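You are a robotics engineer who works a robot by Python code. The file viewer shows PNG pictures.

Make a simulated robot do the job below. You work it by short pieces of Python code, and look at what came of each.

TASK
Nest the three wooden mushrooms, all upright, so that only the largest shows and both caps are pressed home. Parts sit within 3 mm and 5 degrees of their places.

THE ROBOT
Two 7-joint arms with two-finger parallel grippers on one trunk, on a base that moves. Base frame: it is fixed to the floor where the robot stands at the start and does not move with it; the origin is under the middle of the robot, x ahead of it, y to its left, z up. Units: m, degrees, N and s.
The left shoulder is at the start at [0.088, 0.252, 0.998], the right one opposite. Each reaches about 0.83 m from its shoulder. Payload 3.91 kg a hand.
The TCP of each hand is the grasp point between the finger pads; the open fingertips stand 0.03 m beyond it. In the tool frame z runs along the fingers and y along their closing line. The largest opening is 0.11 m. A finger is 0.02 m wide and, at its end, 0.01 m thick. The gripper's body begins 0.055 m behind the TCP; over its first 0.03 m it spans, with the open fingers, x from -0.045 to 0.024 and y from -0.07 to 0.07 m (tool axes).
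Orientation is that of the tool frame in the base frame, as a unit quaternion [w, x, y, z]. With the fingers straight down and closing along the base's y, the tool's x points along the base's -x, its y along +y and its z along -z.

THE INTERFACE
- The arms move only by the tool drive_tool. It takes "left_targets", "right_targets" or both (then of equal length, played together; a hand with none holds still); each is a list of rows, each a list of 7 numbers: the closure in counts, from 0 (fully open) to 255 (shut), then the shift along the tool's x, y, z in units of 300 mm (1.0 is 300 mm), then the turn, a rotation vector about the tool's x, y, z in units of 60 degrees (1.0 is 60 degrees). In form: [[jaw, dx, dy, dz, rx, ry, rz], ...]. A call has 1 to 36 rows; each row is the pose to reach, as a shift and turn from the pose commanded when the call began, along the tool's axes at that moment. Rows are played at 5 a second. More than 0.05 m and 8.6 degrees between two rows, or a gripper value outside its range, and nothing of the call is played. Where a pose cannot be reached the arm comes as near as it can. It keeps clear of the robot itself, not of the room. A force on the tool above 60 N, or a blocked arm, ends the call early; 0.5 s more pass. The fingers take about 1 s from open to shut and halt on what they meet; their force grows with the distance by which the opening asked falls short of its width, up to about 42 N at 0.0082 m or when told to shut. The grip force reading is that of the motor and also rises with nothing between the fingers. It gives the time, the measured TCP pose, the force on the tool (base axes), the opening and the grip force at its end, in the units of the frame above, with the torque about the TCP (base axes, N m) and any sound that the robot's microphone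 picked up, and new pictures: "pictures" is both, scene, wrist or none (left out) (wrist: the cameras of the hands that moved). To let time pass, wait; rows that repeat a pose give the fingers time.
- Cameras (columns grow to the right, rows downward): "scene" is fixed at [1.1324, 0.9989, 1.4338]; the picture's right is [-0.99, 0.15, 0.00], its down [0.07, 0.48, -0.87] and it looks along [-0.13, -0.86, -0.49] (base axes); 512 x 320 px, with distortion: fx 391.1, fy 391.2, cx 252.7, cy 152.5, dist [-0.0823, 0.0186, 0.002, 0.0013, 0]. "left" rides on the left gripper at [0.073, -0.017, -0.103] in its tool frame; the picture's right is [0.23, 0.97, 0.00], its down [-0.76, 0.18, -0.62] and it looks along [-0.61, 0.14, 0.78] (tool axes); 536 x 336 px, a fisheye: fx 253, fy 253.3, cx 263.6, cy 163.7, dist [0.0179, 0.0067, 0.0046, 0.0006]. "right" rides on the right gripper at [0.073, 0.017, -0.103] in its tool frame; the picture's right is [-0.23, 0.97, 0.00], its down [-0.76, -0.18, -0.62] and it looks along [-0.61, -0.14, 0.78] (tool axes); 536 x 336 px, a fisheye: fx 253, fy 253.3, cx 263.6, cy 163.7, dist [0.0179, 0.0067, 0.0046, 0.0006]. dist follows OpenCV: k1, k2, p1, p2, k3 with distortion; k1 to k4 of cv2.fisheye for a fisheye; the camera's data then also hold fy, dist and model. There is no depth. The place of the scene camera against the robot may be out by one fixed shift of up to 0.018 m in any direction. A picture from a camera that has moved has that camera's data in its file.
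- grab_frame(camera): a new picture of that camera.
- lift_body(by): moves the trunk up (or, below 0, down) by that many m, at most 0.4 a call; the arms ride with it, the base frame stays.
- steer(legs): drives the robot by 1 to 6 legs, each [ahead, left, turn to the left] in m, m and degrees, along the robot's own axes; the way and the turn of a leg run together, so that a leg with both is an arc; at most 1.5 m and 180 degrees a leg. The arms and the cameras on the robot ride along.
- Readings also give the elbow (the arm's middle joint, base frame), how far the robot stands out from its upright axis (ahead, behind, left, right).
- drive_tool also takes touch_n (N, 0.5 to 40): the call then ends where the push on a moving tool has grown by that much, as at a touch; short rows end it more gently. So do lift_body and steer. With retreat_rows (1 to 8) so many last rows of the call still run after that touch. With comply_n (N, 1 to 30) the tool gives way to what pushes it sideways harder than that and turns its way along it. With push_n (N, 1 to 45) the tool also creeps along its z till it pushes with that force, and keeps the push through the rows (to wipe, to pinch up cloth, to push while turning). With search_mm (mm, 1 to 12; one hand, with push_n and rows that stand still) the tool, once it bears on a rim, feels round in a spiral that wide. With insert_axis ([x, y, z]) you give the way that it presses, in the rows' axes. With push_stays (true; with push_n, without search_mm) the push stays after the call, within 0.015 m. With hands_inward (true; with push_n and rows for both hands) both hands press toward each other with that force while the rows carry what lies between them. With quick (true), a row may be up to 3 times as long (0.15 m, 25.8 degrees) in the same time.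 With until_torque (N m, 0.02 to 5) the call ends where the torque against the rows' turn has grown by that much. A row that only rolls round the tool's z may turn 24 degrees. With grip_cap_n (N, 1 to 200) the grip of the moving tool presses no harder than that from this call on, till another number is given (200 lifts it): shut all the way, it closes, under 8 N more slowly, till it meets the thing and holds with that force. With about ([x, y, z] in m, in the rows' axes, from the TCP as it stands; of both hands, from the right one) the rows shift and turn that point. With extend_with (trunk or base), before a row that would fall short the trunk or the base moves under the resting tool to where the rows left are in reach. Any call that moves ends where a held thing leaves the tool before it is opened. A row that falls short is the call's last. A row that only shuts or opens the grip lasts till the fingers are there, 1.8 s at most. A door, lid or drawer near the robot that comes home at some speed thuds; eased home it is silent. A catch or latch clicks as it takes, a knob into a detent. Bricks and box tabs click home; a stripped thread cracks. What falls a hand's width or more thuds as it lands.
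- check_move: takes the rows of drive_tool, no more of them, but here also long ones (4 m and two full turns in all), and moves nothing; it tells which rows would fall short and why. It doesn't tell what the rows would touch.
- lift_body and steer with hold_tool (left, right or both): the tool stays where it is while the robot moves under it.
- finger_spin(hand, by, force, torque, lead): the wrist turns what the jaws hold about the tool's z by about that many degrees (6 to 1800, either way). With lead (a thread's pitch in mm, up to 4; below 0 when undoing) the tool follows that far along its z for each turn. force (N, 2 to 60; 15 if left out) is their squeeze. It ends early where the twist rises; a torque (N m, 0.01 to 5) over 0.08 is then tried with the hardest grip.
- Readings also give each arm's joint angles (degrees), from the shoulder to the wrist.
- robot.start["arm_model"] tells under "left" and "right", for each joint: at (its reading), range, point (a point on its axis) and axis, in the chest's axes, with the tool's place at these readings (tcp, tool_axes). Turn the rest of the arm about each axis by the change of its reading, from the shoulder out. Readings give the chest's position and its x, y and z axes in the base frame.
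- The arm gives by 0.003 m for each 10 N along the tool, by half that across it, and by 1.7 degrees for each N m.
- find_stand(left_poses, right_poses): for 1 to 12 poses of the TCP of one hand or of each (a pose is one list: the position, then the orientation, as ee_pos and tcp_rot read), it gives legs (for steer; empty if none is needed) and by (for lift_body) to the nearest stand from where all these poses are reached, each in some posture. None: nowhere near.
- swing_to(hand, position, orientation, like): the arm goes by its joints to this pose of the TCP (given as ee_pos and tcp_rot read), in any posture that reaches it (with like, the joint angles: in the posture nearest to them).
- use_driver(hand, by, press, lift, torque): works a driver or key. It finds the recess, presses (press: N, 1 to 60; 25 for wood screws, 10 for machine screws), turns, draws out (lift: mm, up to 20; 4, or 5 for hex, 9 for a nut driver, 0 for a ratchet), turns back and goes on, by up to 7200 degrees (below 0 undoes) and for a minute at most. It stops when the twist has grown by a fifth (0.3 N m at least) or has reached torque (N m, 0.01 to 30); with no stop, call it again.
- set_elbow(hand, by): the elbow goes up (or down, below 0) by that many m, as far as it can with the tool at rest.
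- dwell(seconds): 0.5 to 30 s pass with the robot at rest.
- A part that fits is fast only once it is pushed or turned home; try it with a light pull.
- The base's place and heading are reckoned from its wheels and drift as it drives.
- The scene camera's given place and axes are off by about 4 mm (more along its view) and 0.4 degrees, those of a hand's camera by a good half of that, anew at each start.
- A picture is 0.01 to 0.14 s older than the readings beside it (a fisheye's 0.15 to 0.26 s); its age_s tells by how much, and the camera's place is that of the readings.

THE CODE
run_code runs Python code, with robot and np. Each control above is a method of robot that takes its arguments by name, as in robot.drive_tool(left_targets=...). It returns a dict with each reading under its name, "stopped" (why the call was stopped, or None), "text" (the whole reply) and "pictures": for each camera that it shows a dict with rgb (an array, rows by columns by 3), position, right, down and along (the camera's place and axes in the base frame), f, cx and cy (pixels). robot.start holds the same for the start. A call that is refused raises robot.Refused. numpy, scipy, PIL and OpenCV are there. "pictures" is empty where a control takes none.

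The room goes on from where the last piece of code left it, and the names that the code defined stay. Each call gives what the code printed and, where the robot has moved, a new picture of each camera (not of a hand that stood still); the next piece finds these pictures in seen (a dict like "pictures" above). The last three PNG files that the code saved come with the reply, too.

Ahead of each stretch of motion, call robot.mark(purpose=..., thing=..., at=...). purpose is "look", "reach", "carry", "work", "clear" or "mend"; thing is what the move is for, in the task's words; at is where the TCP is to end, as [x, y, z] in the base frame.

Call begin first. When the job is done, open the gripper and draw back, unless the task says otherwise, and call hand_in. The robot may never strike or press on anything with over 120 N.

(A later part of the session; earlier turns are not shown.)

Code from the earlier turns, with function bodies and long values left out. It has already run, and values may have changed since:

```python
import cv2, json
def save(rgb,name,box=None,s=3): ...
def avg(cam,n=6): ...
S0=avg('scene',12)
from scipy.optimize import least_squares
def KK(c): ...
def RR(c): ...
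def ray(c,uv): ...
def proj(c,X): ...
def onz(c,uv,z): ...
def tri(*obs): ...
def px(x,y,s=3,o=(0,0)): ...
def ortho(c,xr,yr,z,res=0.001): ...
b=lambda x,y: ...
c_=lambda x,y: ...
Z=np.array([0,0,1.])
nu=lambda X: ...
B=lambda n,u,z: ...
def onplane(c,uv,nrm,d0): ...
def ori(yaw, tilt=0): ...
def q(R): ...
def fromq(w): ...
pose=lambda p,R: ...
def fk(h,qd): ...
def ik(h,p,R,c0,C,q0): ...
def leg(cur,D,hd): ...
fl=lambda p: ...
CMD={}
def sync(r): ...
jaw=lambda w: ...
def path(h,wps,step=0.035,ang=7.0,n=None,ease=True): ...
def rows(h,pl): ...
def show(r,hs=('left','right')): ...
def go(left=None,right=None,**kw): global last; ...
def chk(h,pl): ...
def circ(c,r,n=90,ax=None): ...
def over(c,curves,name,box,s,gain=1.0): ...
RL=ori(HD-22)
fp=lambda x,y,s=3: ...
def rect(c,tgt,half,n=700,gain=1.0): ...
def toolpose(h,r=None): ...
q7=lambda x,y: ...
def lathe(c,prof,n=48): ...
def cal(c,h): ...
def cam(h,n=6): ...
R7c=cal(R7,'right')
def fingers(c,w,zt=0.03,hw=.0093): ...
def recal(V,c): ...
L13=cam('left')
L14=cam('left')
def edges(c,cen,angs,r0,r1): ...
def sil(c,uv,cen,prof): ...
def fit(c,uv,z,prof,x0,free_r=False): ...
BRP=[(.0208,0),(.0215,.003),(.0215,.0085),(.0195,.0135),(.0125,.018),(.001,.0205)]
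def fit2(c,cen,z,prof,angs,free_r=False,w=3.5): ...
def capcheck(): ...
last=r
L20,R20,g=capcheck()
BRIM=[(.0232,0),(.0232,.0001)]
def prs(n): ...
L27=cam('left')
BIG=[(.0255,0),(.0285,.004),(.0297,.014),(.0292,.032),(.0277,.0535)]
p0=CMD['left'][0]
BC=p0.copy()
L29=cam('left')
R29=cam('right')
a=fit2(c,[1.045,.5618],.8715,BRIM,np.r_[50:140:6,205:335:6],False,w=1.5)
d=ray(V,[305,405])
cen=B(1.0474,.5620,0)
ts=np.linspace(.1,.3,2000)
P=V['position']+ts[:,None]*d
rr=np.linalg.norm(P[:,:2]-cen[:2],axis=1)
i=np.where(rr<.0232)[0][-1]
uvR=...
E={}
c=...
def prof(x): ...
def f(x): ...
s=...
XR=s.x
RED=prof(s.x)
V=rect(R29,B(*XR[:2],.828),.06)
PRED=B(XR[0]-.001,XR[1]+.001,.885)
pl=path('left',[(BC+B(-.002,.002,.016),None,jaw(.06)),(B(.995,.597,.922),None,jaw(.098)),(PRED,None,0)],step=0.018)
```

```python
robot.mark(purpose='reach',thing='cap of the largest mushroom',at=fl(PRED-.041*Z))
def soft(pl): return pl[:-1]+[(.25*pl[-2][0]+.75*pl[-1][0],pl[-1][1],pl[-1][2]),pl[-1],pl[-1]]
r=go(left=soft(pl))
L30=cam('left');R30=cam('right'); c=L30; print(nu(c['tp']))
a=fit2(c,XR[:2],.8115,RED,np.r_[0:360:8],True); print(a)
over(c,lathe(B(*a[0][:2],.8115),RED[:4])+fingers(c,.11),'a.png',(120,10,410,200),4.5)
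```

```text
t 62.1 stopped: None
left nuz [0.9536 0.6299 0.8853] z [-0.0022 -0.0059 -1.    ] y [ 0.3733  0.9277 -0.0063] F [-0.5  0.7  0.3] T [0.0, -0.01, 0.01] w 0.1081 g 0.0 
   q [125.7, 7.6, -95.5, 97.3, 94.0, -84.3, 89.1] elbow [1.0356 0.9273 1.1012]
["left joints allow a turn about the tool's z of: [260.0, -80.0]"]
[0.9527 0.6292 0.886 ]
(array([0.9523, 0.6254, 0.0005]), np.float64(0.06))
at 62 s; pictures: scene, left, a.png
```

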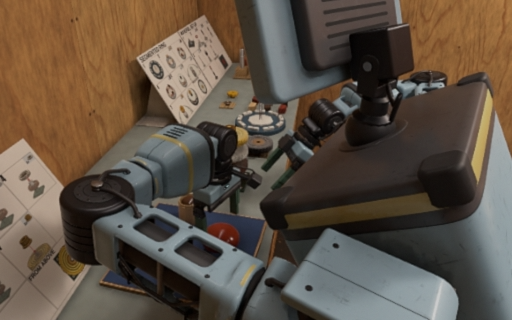

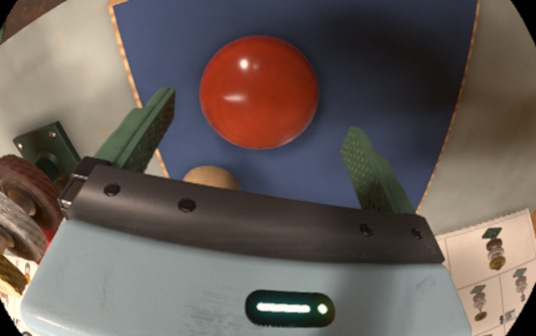

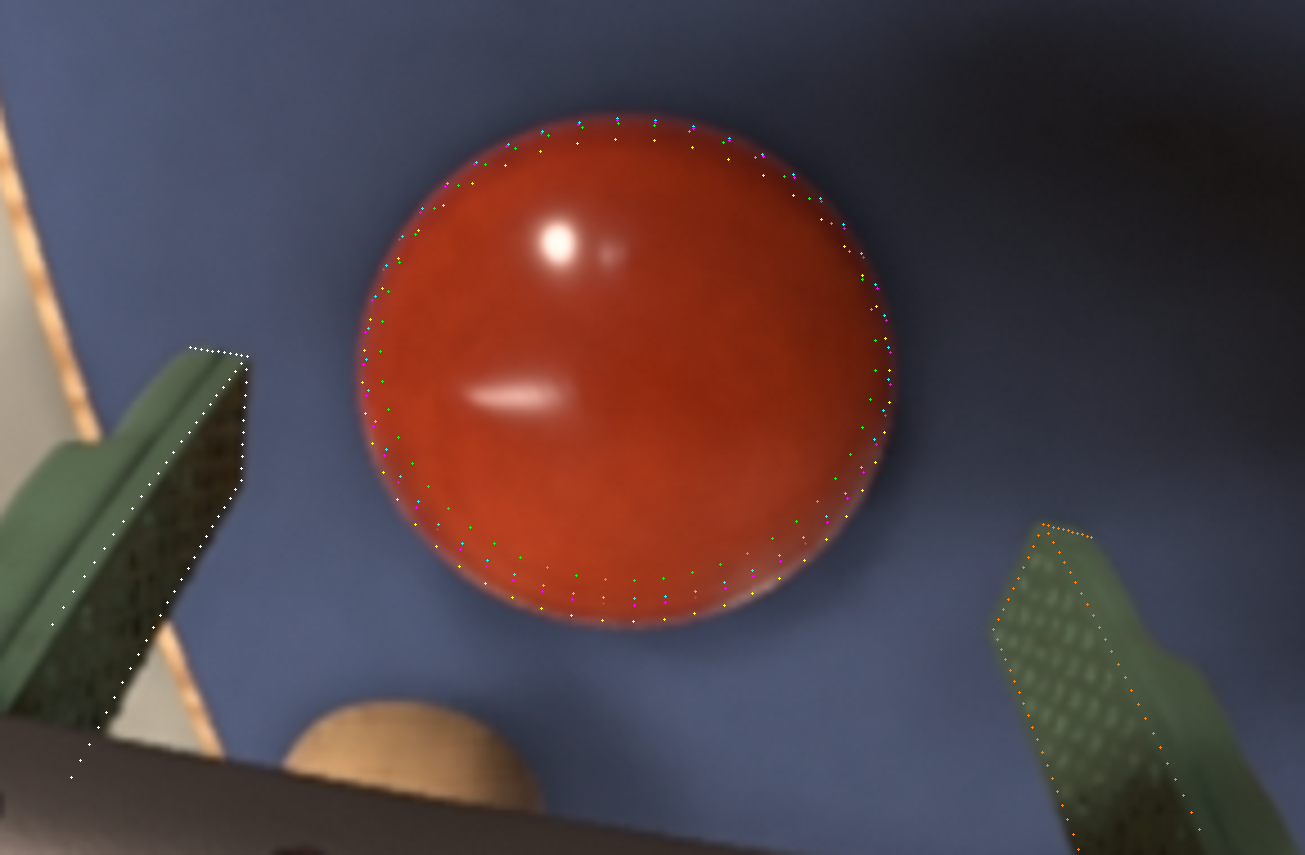

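```python
GR=CMD['left'][0]+B(0,-.003,-.0418)
pl=path('left',[(GR+.025*Z,None,jaw(.108)),(GR,None,jaw(.102))],step=0.011)
r=go(left=pl)
r=go(left=[(GR,RL,255)],grip_cap_n=200)
L31=cam('left');R31=cam('right'); c=L31; print(nu(c['tp']))
AR=np.r_[45:140:6,205:345:6]
a=fit2(c,[.9525,.6255],.8115,RED,AR,True); print(a, a[0][:2]-nu(c['tp'])[:2])
over(c,lathe(B(*a[0][:2],.8115),RED[:4])+fingers(c,last['left_gripper_width']),'a.png',(120,30,410,220),4.5)
save(rect(R31,B(*XR[:2],.828),.07)['rgb'],'b.png',s=1)
```

```text
t 63.5 stopped: None
left nuz [0.9511 0.6261 0.8442] z [-0.0041 -0.0039 -1.    ] y [ 0.375   0.927  -0.0051] F [ 1.  -0.4 -0.6] T [0.01, 0.03, 0.0] w 0.1024 g 0.0 
   q [122.5, 6.7, -99.2, 96.5, 90.4, -80.6, 89.4] elbow [1.0339 0.9187 1.0854]
["left joints allow a turn about the tool's z of: [260.0, -80.0]"]
t 64.6 stopped: None
left nuz [0.9521 0.6264 0.8448] z [-0.0041 -0.0019 -1.    ] y [ 0.3733  0.9277 -0.0032] F [-0.4 -0.1  1.5] T [-0.02, 0.0, 0.03] w 0.0864 g 41.9 
   q [122.4, 6.8, -99.1, 96.4, 90.4, -80.7, 89.2] elbow [1.0339 0.9187 1.0854]
["left joints allow a turn about the tool's z of: [260.0, -80.0]"]
[0.9525 0.6272 0.8435]
(array([0.9544, 0.6261, 0.0005]), np.float64(0.07)) [ 0.0019 -0.001 ]
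at 65 s; pictures: scene, left, a.png, b.png
```

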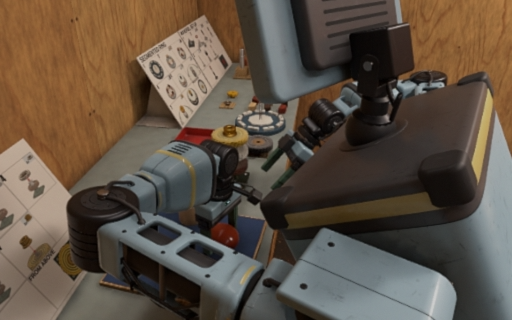

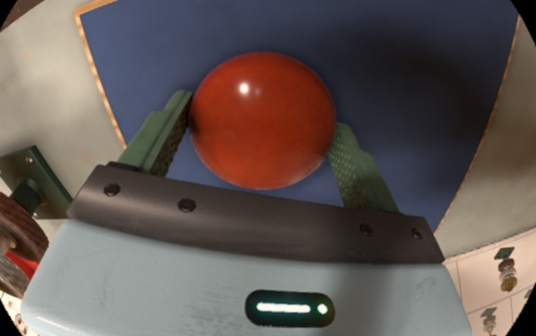

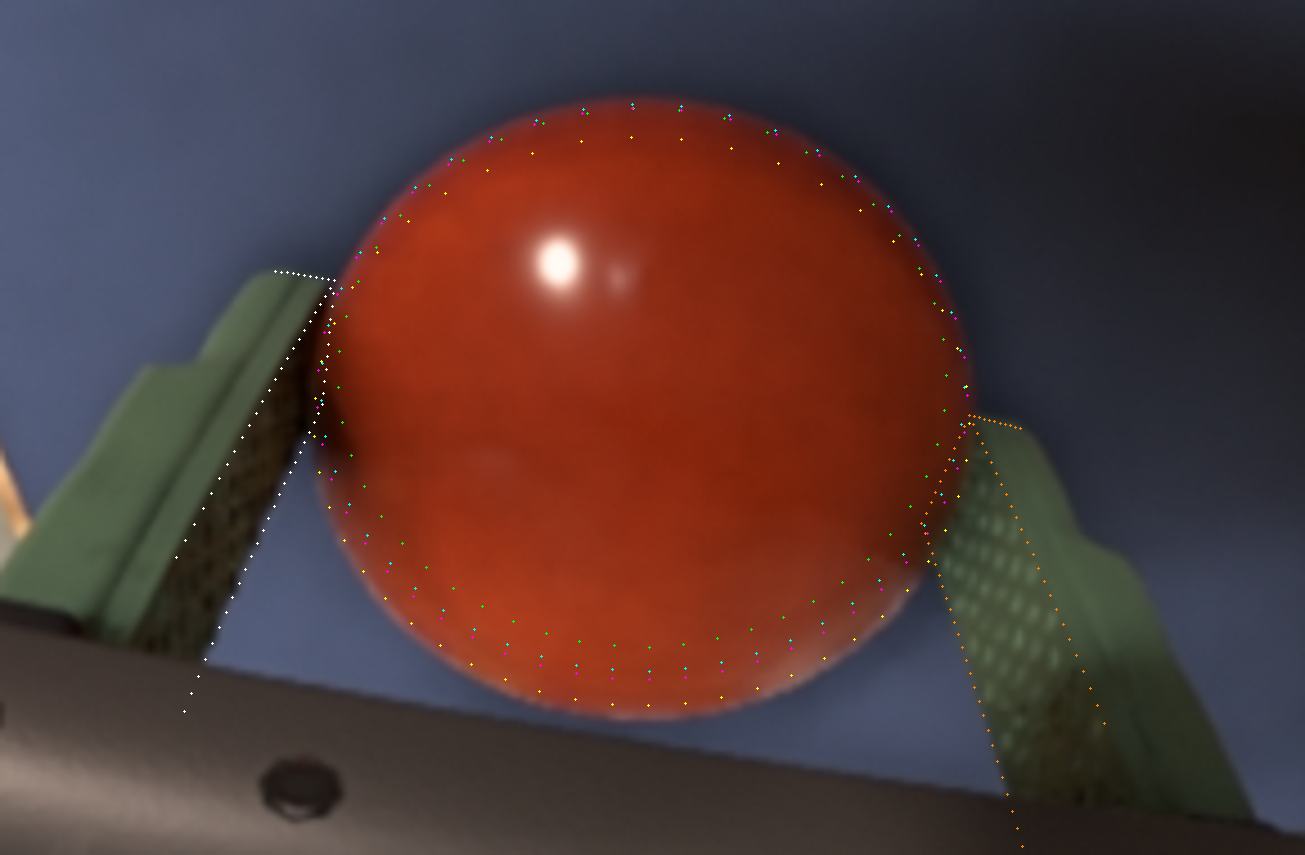

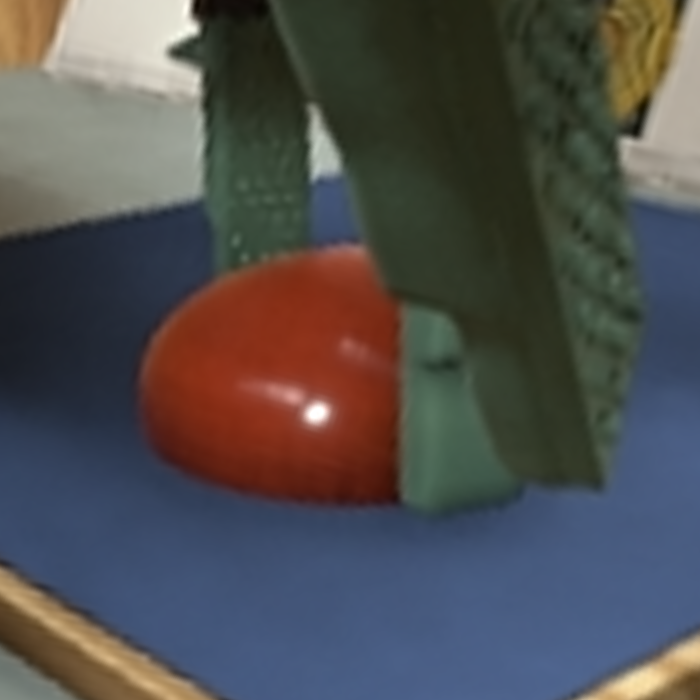

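```python
HR=BC+B(-.0008,.0011,.0085)
robot.mark(purpose='carry',thing='cap of the largest mushroom',at=fl(HR-.012*Z))
pl=path('left',[(GR+B(.004,-.003,.04),None,None),(B(.975,.611,.922),None,None),(B(1.015,.583,.93),None,None),(HR,None,None)],step=0.018)
r=go(left=soft(pl)+[pl[-1]])
L32=cam('left',10);R32=cam('right',10); c=L32; print(nu(c['tp']))
a=fit2(c,nu(c['tp'])[:2]+[.002,-.001],c['tp'][2]-.0325,RED,AR,True); print(a, a[0][:2]-nu(c['tp'])[:2])
save(c['rgb'],'a.png',s=2.5)
save(rect(R32,B(1.0466,.5634,.875),.06)['rgb'],'b.png',s=1.5)
```

```text
t 67.7 stopped: None
left nuz [1.0422 0.5629 0.9102] z [-0.0041 -0.0019 -1.    ] y [ 0.3757  0.9267 -0.0033] F [-0.2  0.  -1.7] T [-0.02, -0.02, -0.01] w 0.0864 g 42.1 
   q [125.4, -3.0, -93.1, 64.8, 95.5, -88.7, 67.3] elbow [1.0129 0.8704 1.1052]
["left joints allow a turn about the tool's z of: [240.0, -100.0]"]
[1.0433 0.5625 0.9101]
(array([1.045 , 0.5614, 0.0003]), np.float64(0.1)) [ 0.0017 -0.0011]
at 68 s; pictures: scene, left, a.png, b.png
```

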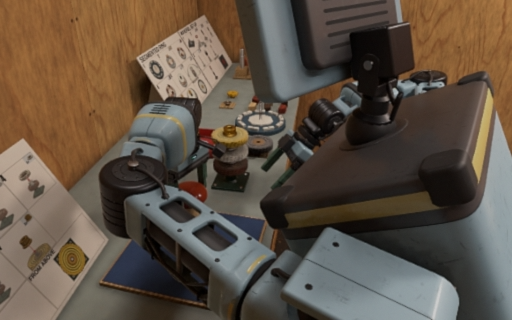

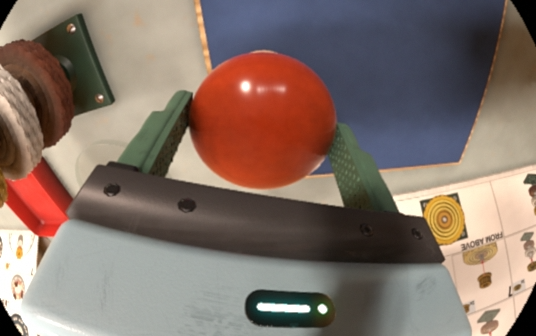

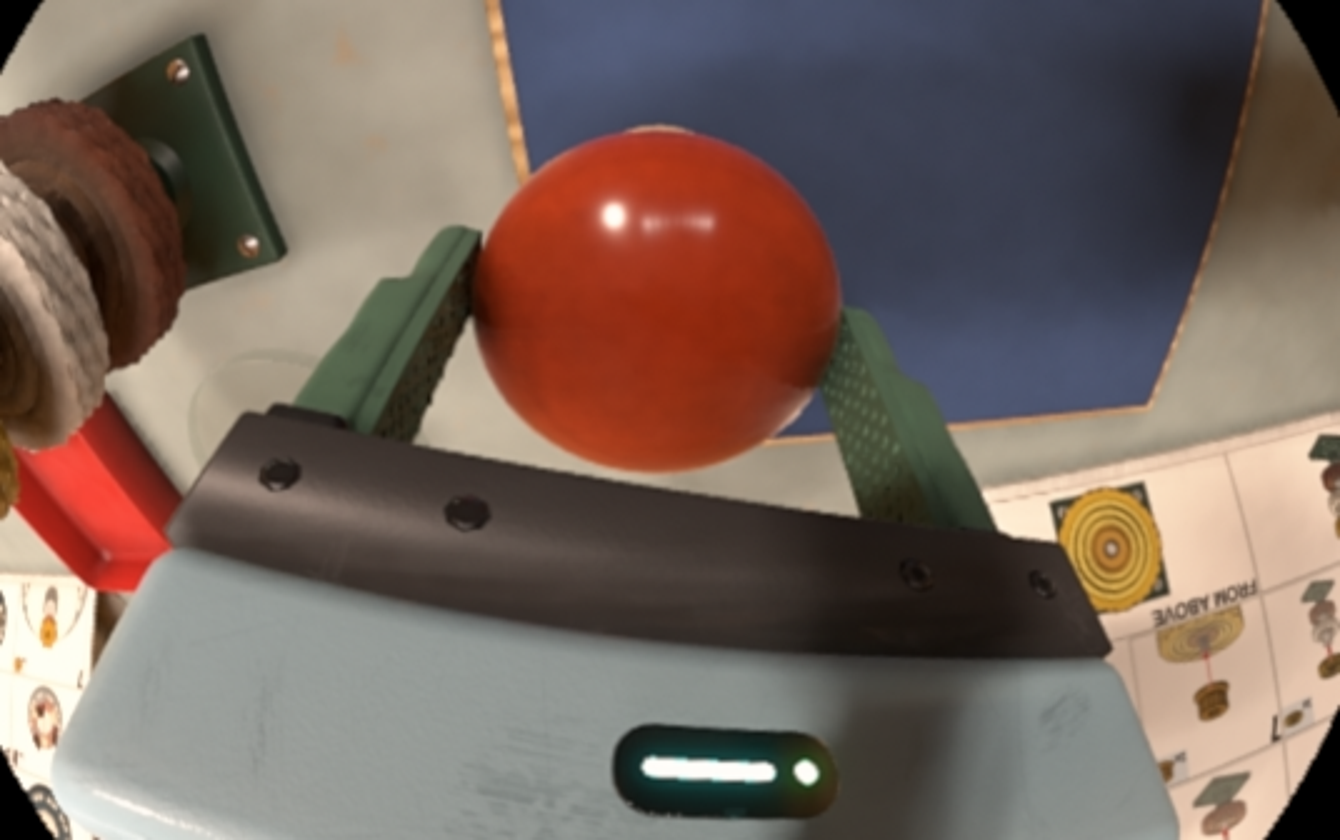

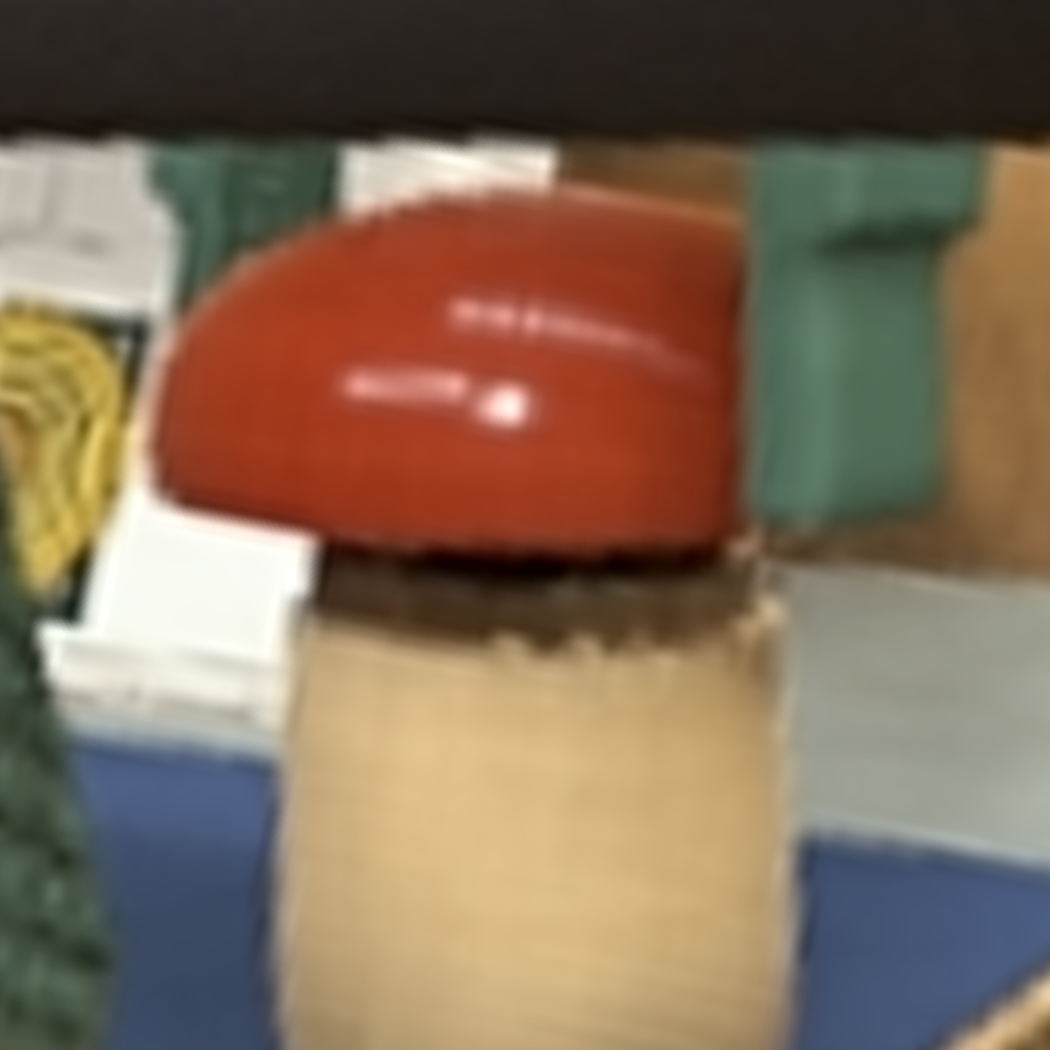

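```python
def track(c0,c1,uv,w=9):
    g0=cv2.cvtColor(c0['rgb'].astype(np.float32),cv2.COLOR_RGB2GRAY); g1=cv2.cvtColor(c1['rgb'].astype(np.float32),cv2.COLOR_RGB2GRAY)
    x,y=int(uv[0]),int(uv[1]); k=8; up=lambda a:cv2.resize(a,None,fx=k,fy=k,interpolation=cv2.INTER_CUBIC)
    m_=cv2.matchTemplate(up(g1[y-w-8:y+w+8,x-w-8:x+w+8]),up(g0[y-w:y+w,x-w:x+w]),cv2.TM_CCOEFF_NORMED); j,i=np.unravel_index(m_.argmax(),m_.shape)
    return np.array(uv)+np.array([i,j])/k-8,m_.max()
for ref,n in((L29,'L29'),(L27,'L27')):
  for uv,z in(((71,28),.812),((100,98),.812),((112,101),.81),((460,163),.811),((444,219),.845)):
    u2,sc_=track(L32,ref,uv); print(n,uv,round(sc_,2),1000*(nu(onz(L32,np.array(uv,float),z))-nu(onz(ref,u2,z))))
over(L32,lathe(B(1.0447,.5616,.811),BIG[:3],n=200),'a.png',(235,38,295,68),18)
```

```text
L29 (71, 28) 0.99 [-1.0808  1.351   0.    ]
L29 (100, 98) 0.98 [-1.6631  1.1137  0.    ]
L29 (112, 101) 1.0 [-1.7434  1.127   0.    ]
L29 (460, 163) 1.0 [-1.4907 -1.6614  0.    ]
L29 (444, 219) 0.98 [-2.0645 -1.7281  0.    ]
L27 (71, 28) 0.99 [ 0.3906 -0.1868  0.    ]
L27 (100, 98) 0.99 [ 0.3506 -0.0158  0.    ]
L27 (112, 101) 1.0 [ 0.3198 -0.0328  0.    ]
L27 (460, 163) 1.0 [0.4392 0.2097 0.    ]
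L27 (444, 219) 0.99 [0.4788 0.1177 0.    ]
at 68 s; pictures: a.png
```

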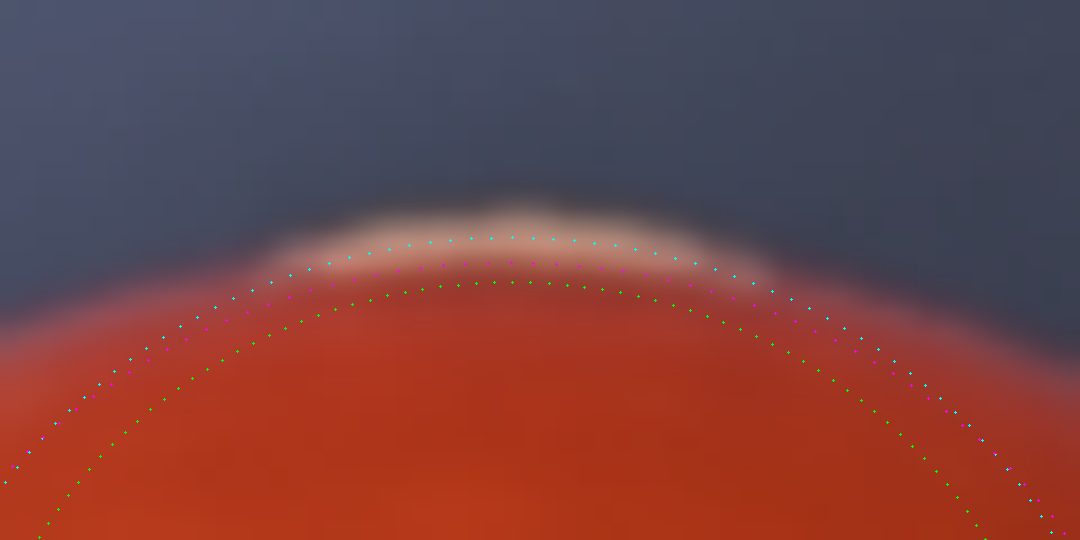

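```python
robot.mark(purpose='work',thing='cap of the largest mushroom',at=fl(HR-.014*Z))
r=go(left=path('left',[(CMD['left'][0]+B(0,-.0002,-.017),None,None)],step=0.0025,ease=False),touch_n=6)
L33=cam('left');R33=cam('right'); print(nu(L33['tp']))
save(rect(R33,B(1.0466,.5634,.875),.06)['rgb'],'b.png',s=1.5)
```

```text
t 70.1 stopped: stopped in row 8 (left hand): the force on the tool changed by as much as was asked; the commanded pose now lies on the row's line, as far along as the tool got
left nuz [1.0433 0.5627 0.8988] z [-0.0041 -0.0019 -1.    ] y [ 0.3757  0.9267 -0.0033] F [ 0.4 -0.7 -0.1] T [-0.04, 0.02, 0.0] w 0.0864 g 41.7 
   q [125.1, -3.0, -95.1, 64.6, 96.1, -86.8, 67.0] elbow [1.0111 0.8701 1.1017]
["left joints allow a turn about the tool's z of: [230.0, -100.0]", "stopped in row 8 (left hand): the force on the tool changed by as much as was asked; the commanded pose now lies on the row's line, as far along as the tool got"]
[1.045  0.5625 0.8974]
at 70 s; pictures: scene, left, b.png
```

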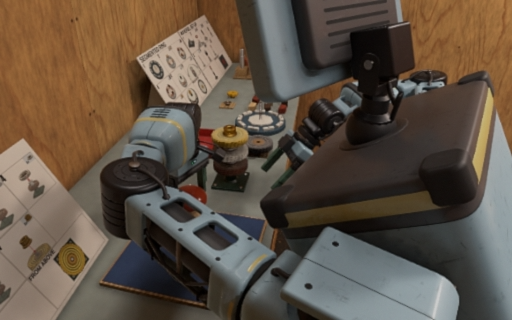

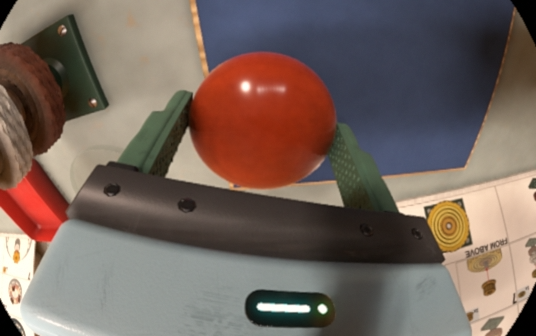

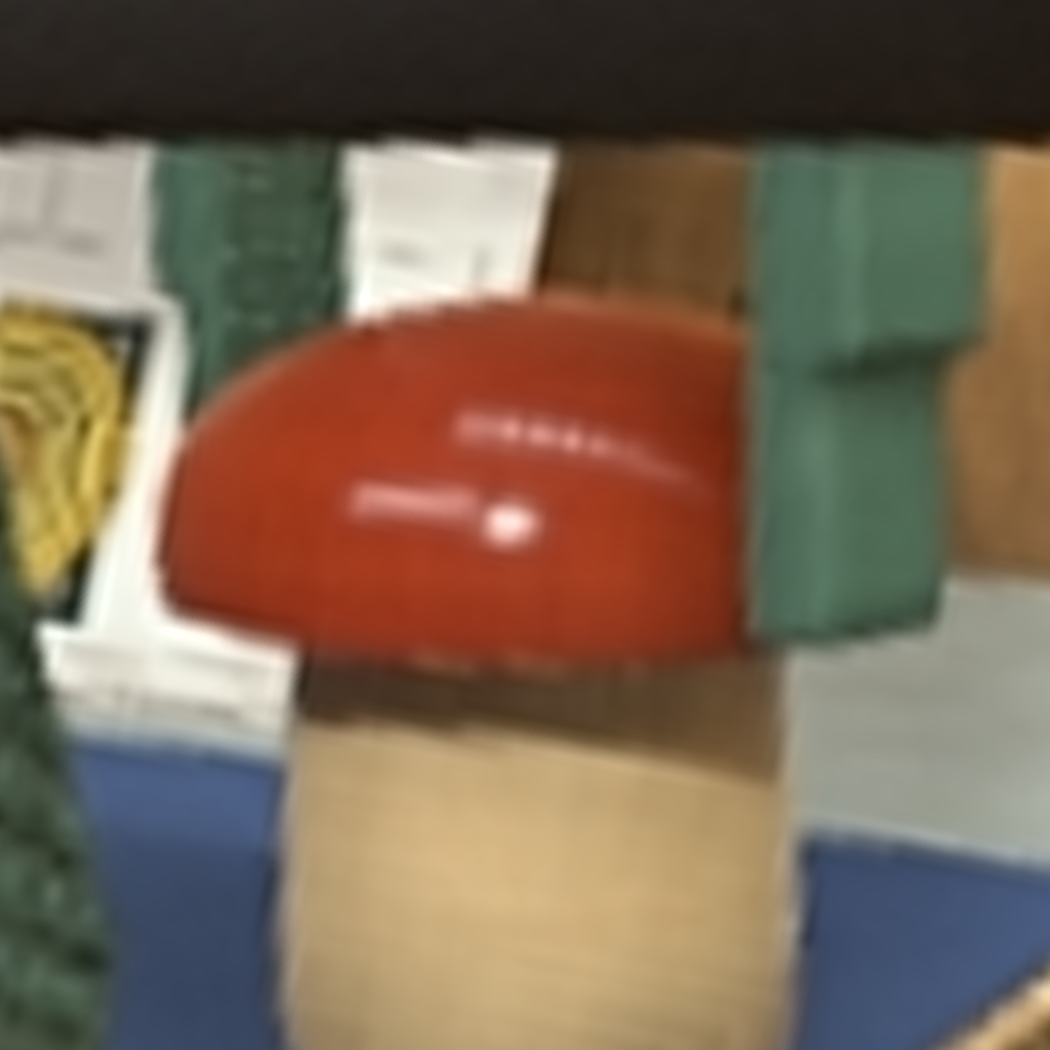

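```python
CMD['left']=(CMD['left'][0],RL)
r=go(left=path('left',[(CMD['left'][0]-.015*Z,None,None)],step=0.002,ease=False),touch_n=22)
L34=cam('left');R34=cam('right'); print(nu(L34['tp']))
save(rect(R34,B(1.0466,.5634,.875),.06)['rgb'],'b.png',s=1.5)
```

```text
t 72.3 stopped: None
left nuz [1.0432 0.5631 0.8908] z [ 0.0037 -0.0081 -1.    ] y [ 0.3733  0.9277 -0.0061] F [ 2.1 -0.5 18.9] T [-0.04, -0.06, 0.02] w 0.0869 g 41.9 
   q [124.2, -2.8, -95.2, 65.2, 95.0, -85.9, 67.6] elbow [1.0125 0.8703 1.0954]
["left joints allow a turn about the tool's z of: [240.0, -100.0]", 'heard: snap']
[1.0436 0.5637 0.891 ]
at 72 s; pictures: scene, left, b.png
```

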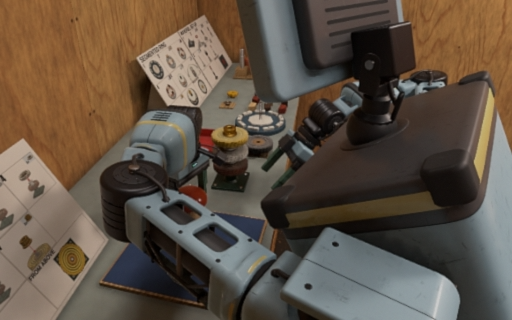

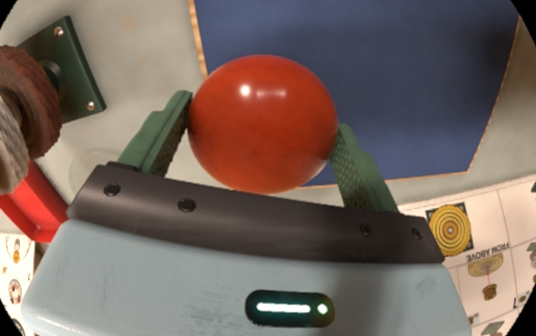

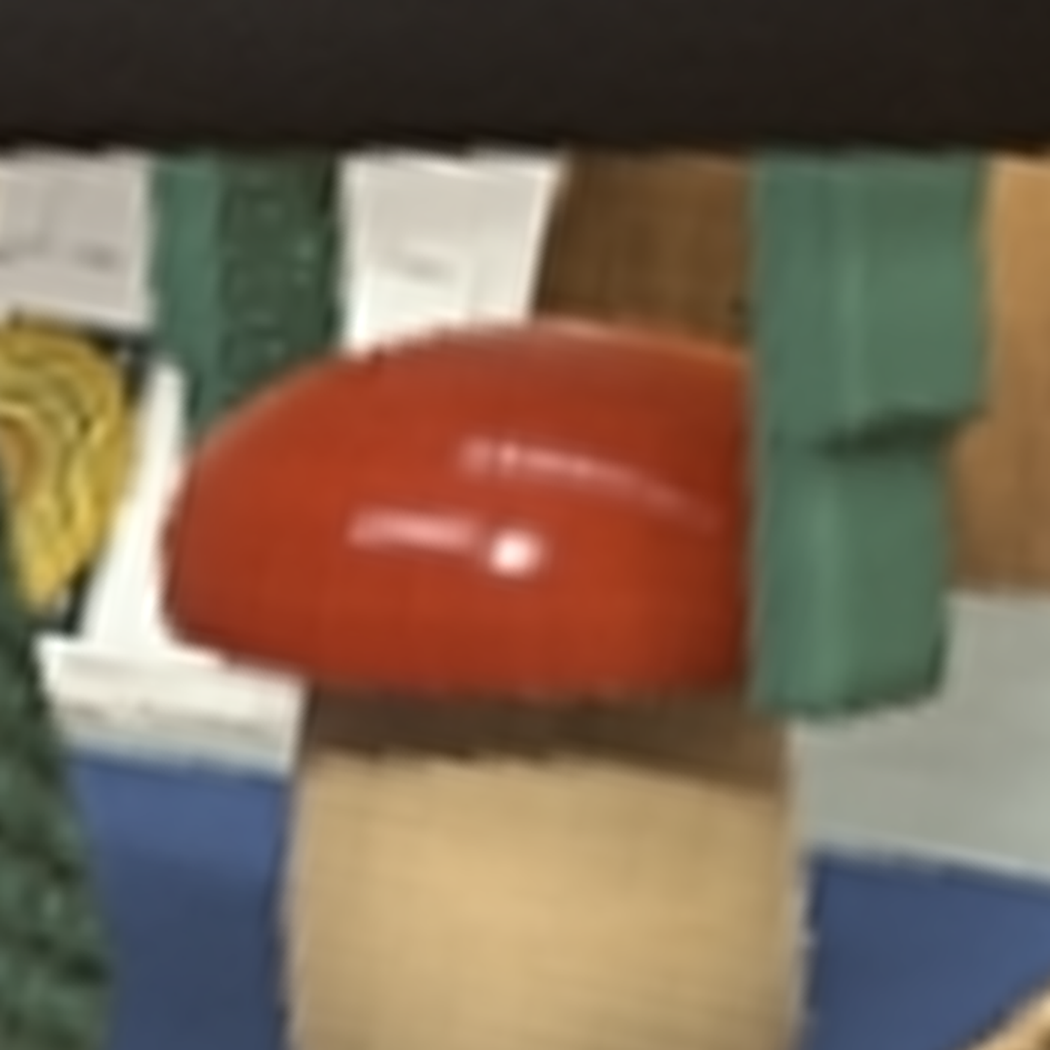

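```python
p0=CMD['left'][0]
robot.mark(purpose='work',thing='cap of the largest mushroom',at=fl(p0+.014*Z))
pl=path('left',[(p0+.014*Z,None,None)],step=0.004)
r=go(left=pl+[pl[-1]])
L35=cam('left');R35=cam('right'); print(nu(L35['tp']))
save(np.hstack([rect(c,B(1.0466,.5634,.855),.06)['rgb'] for c in(R33,R35)]),'b.png',s=1)
```

```text
t 73.6 stopped: None
left nuz [1.0439 0.564  0.8963] z [-0.0021 -0.0019 -1.    ] y [ 0.3757  0.9267 -0.0026] F [-0.8 -0.1 -3.1] T [-0.02, -0.04, -0.03] w 0.0868 g 42.0 
   q [124.6, -2.9, -94.6, 64.9, 95.5, -87.0, 67.3] elbow [1.0124 0.869  1.0983]
["left joints allow a turn about the tool's z of: [240.0, -100.0]"]
[1.0449 0.5628 0.8958]
at 74 s; pictures: scene, left, b.png
```

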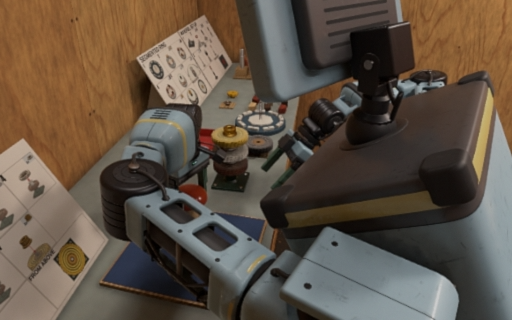

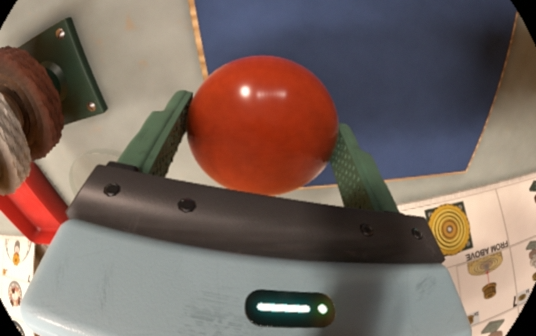

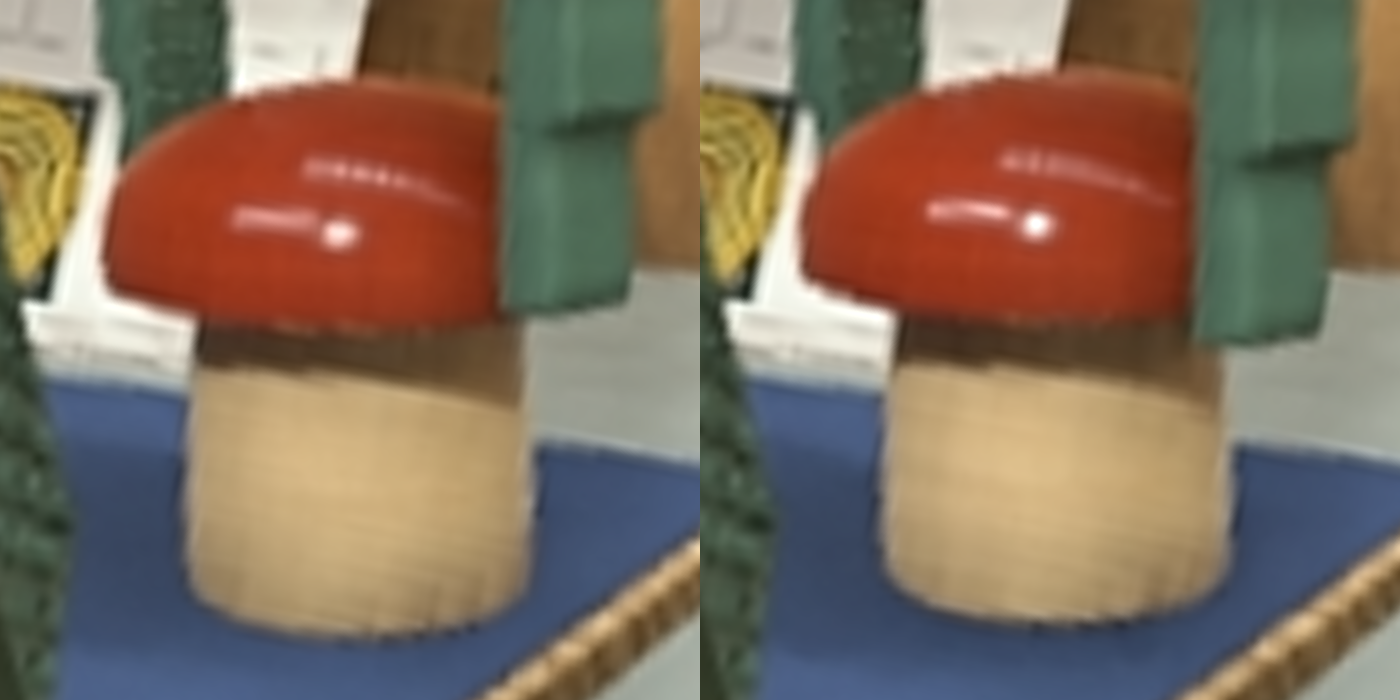

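```python
p0=CMD['left'][0]
robot.mark(purpose='carry',thing='largest mushroom',at=fl(p0-.006*Z))
r=go(left=path('left',[(p0-.009*Z,None,None)],step=0.0025,ease=False),touch_n=4)
R36=cam('right'); save(np.hstack([rect(c,B(1.0466,.5634,.855),.06)['rgb'] for c in(R33,R36)]),'b.png',s=1)
if r['stopped'] or r['left_contact_force'][2]>-0.8:
    CMD['left']=(CMD['left'][0],RL); p0=CMD['left'][0]; END=B(1.02,.70,1.03)
    robot.mark(purpose='clear',thing='largest mushroom',at=fl(END))
    r=go(left=[(p0,RL,0)])
    r=go(left=soft(path('left',[(p0+.055*Z,None,None),(B(1.037,.61,1.0),None,None),(END,None,None)],step=0.022)))
    L37=cam('left');R37=cam('right'); S37=avg('scene')
    save(rect(R37,B(1.0466,.5634,.855),.06)['rgb'],'a.png',s=1.3)
    save(np.vstack([S0['rgb'][40:320,0:330],S37['rgb'][40:320,0:330]]),'c.png',s=2.3)
```

```text
t 75.2 stopped: stopped in row 5 (left hand): the force on the tool changed by as much as was asked; the commanded pose now lies on the row's line, as far along as the tool got
left nuz [1.042  0.5619 0.8904] z [-0.0041 -0.0039 -1.    ] y [ 0.3733  0.9277 -0.0051] F [ 0.4  0.5 -0.1] T [-0.04, -0.02, 0.01] w 0.0868 g 41.8 
   q [124.0, -2.9, -94.7, 65.0, 94.9, -86.6, 67.5] elbow [1.0103 0.869  1.0963]
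["left joints allow a turn about the tool's z of: [240.0, -100.0]", "stopped in row 5 (left hand): the force on the tool changed by as much as was asked; the commanded pose now lies on the row's line, as far along as the tool got"]
t 75.8 stopped: None
left nuz [1.0431 0.562  0.8915] z [-0.0041 -0.0039 -1.    ] y [ 0.3733  0.9277 -0.0051] F [-0.3  0.3  0. ] T [0.01, 0.03, 0.0] w 0.1097 g 0.1 
   q [124.0, -3.1, -94.7, 64.7, 94.9, -86.7, 67.4] elbow [1.01   0.8687 1.0944]
["left joints allow a turn about the tool's z of: [240.0, -100.0]"]
t 78.9 stopped: None
left nuz [1.0211 0.6999 1.0294] z [-0.0021 -0.0019 -1.    ] y [ 0.3733  0.9277 -0.0026] F [-0.5 -0.3 -0.7] T [-0.01, 0.04, 0.0] w 0.1097 g 0.0 
   q [137.0, 20.9, -85.9, 96.6, 106.1, -97.6, 77.1] elbow [1.0421 1.0092 1.1682]
["left joints allow a turn about the tool's z of: [250.0, -100.0]"]
at 79 s; pictures: scene, left, b.png, a.png, c.png
```

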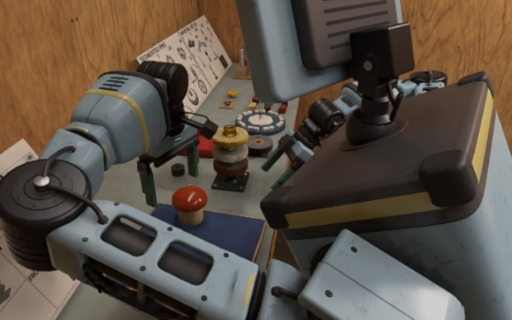

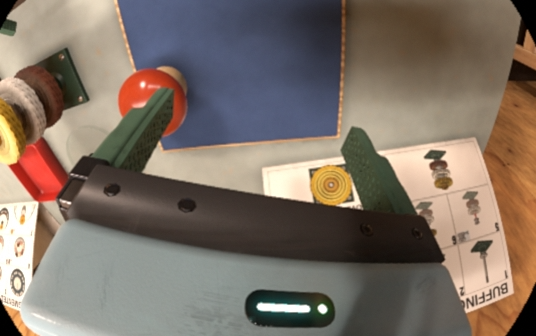

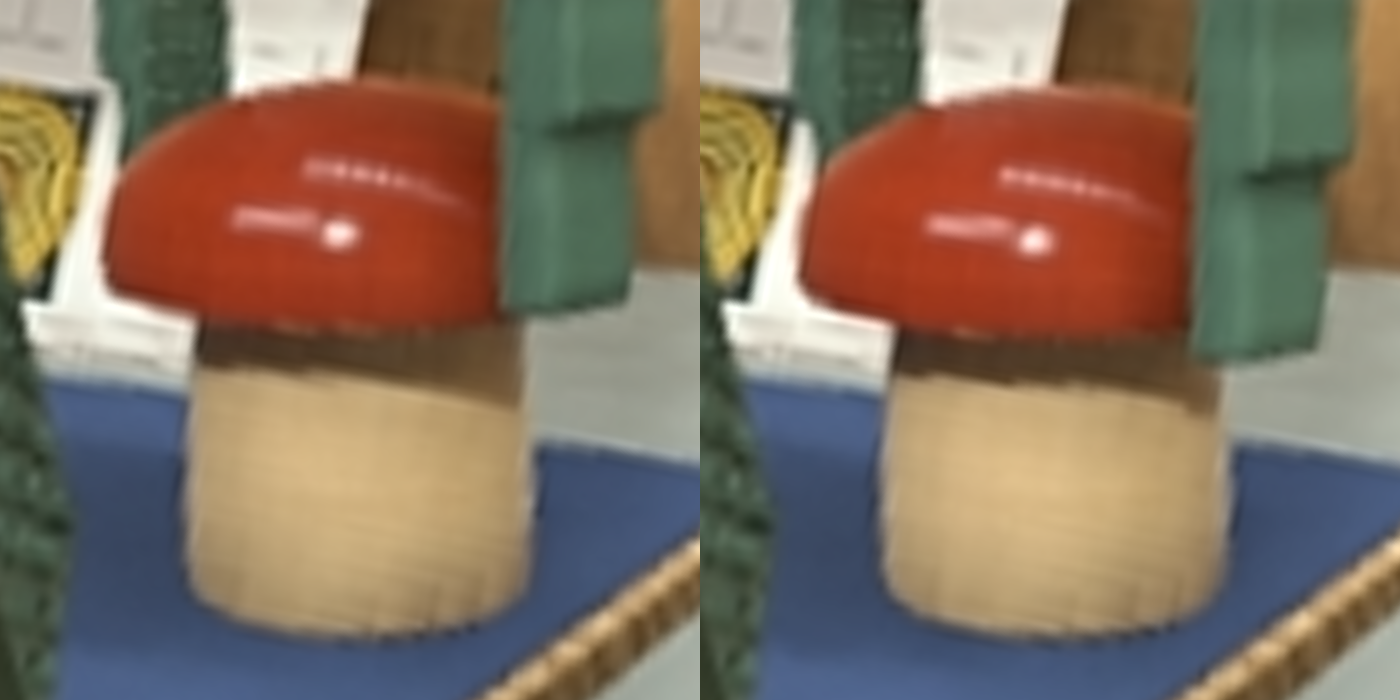

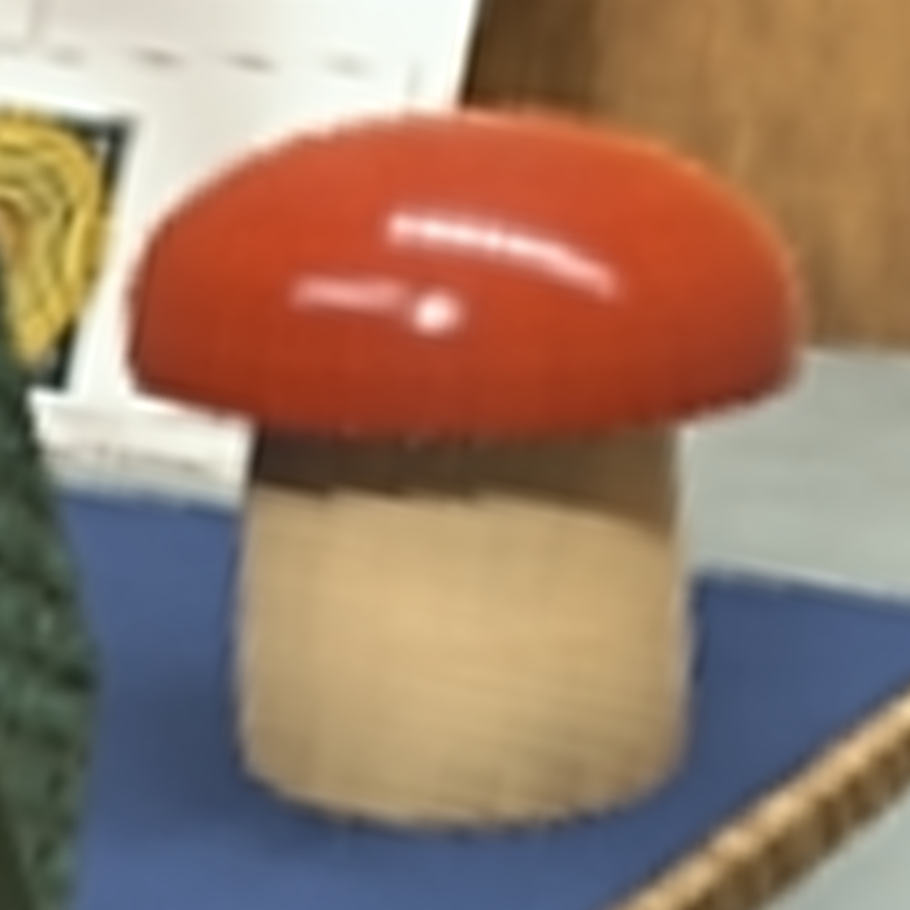

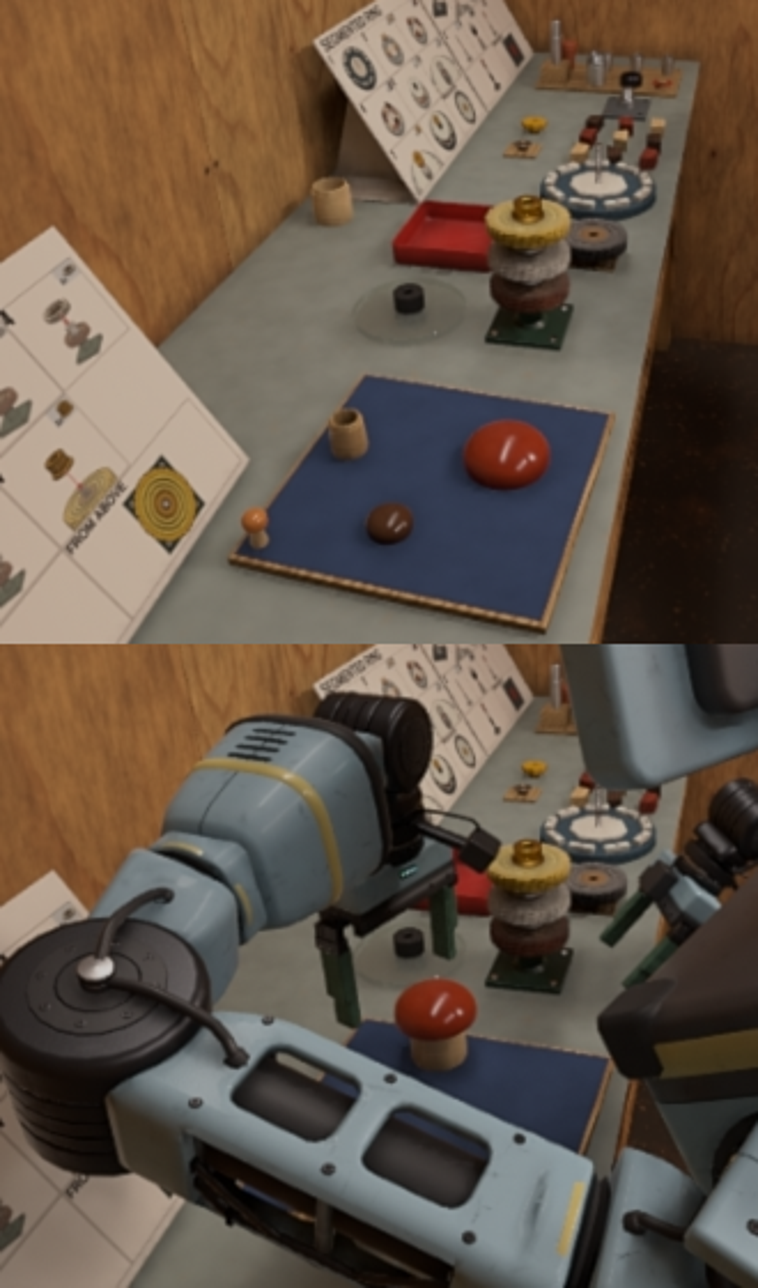

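Request:
hand_in()

```text
Handed in.
```

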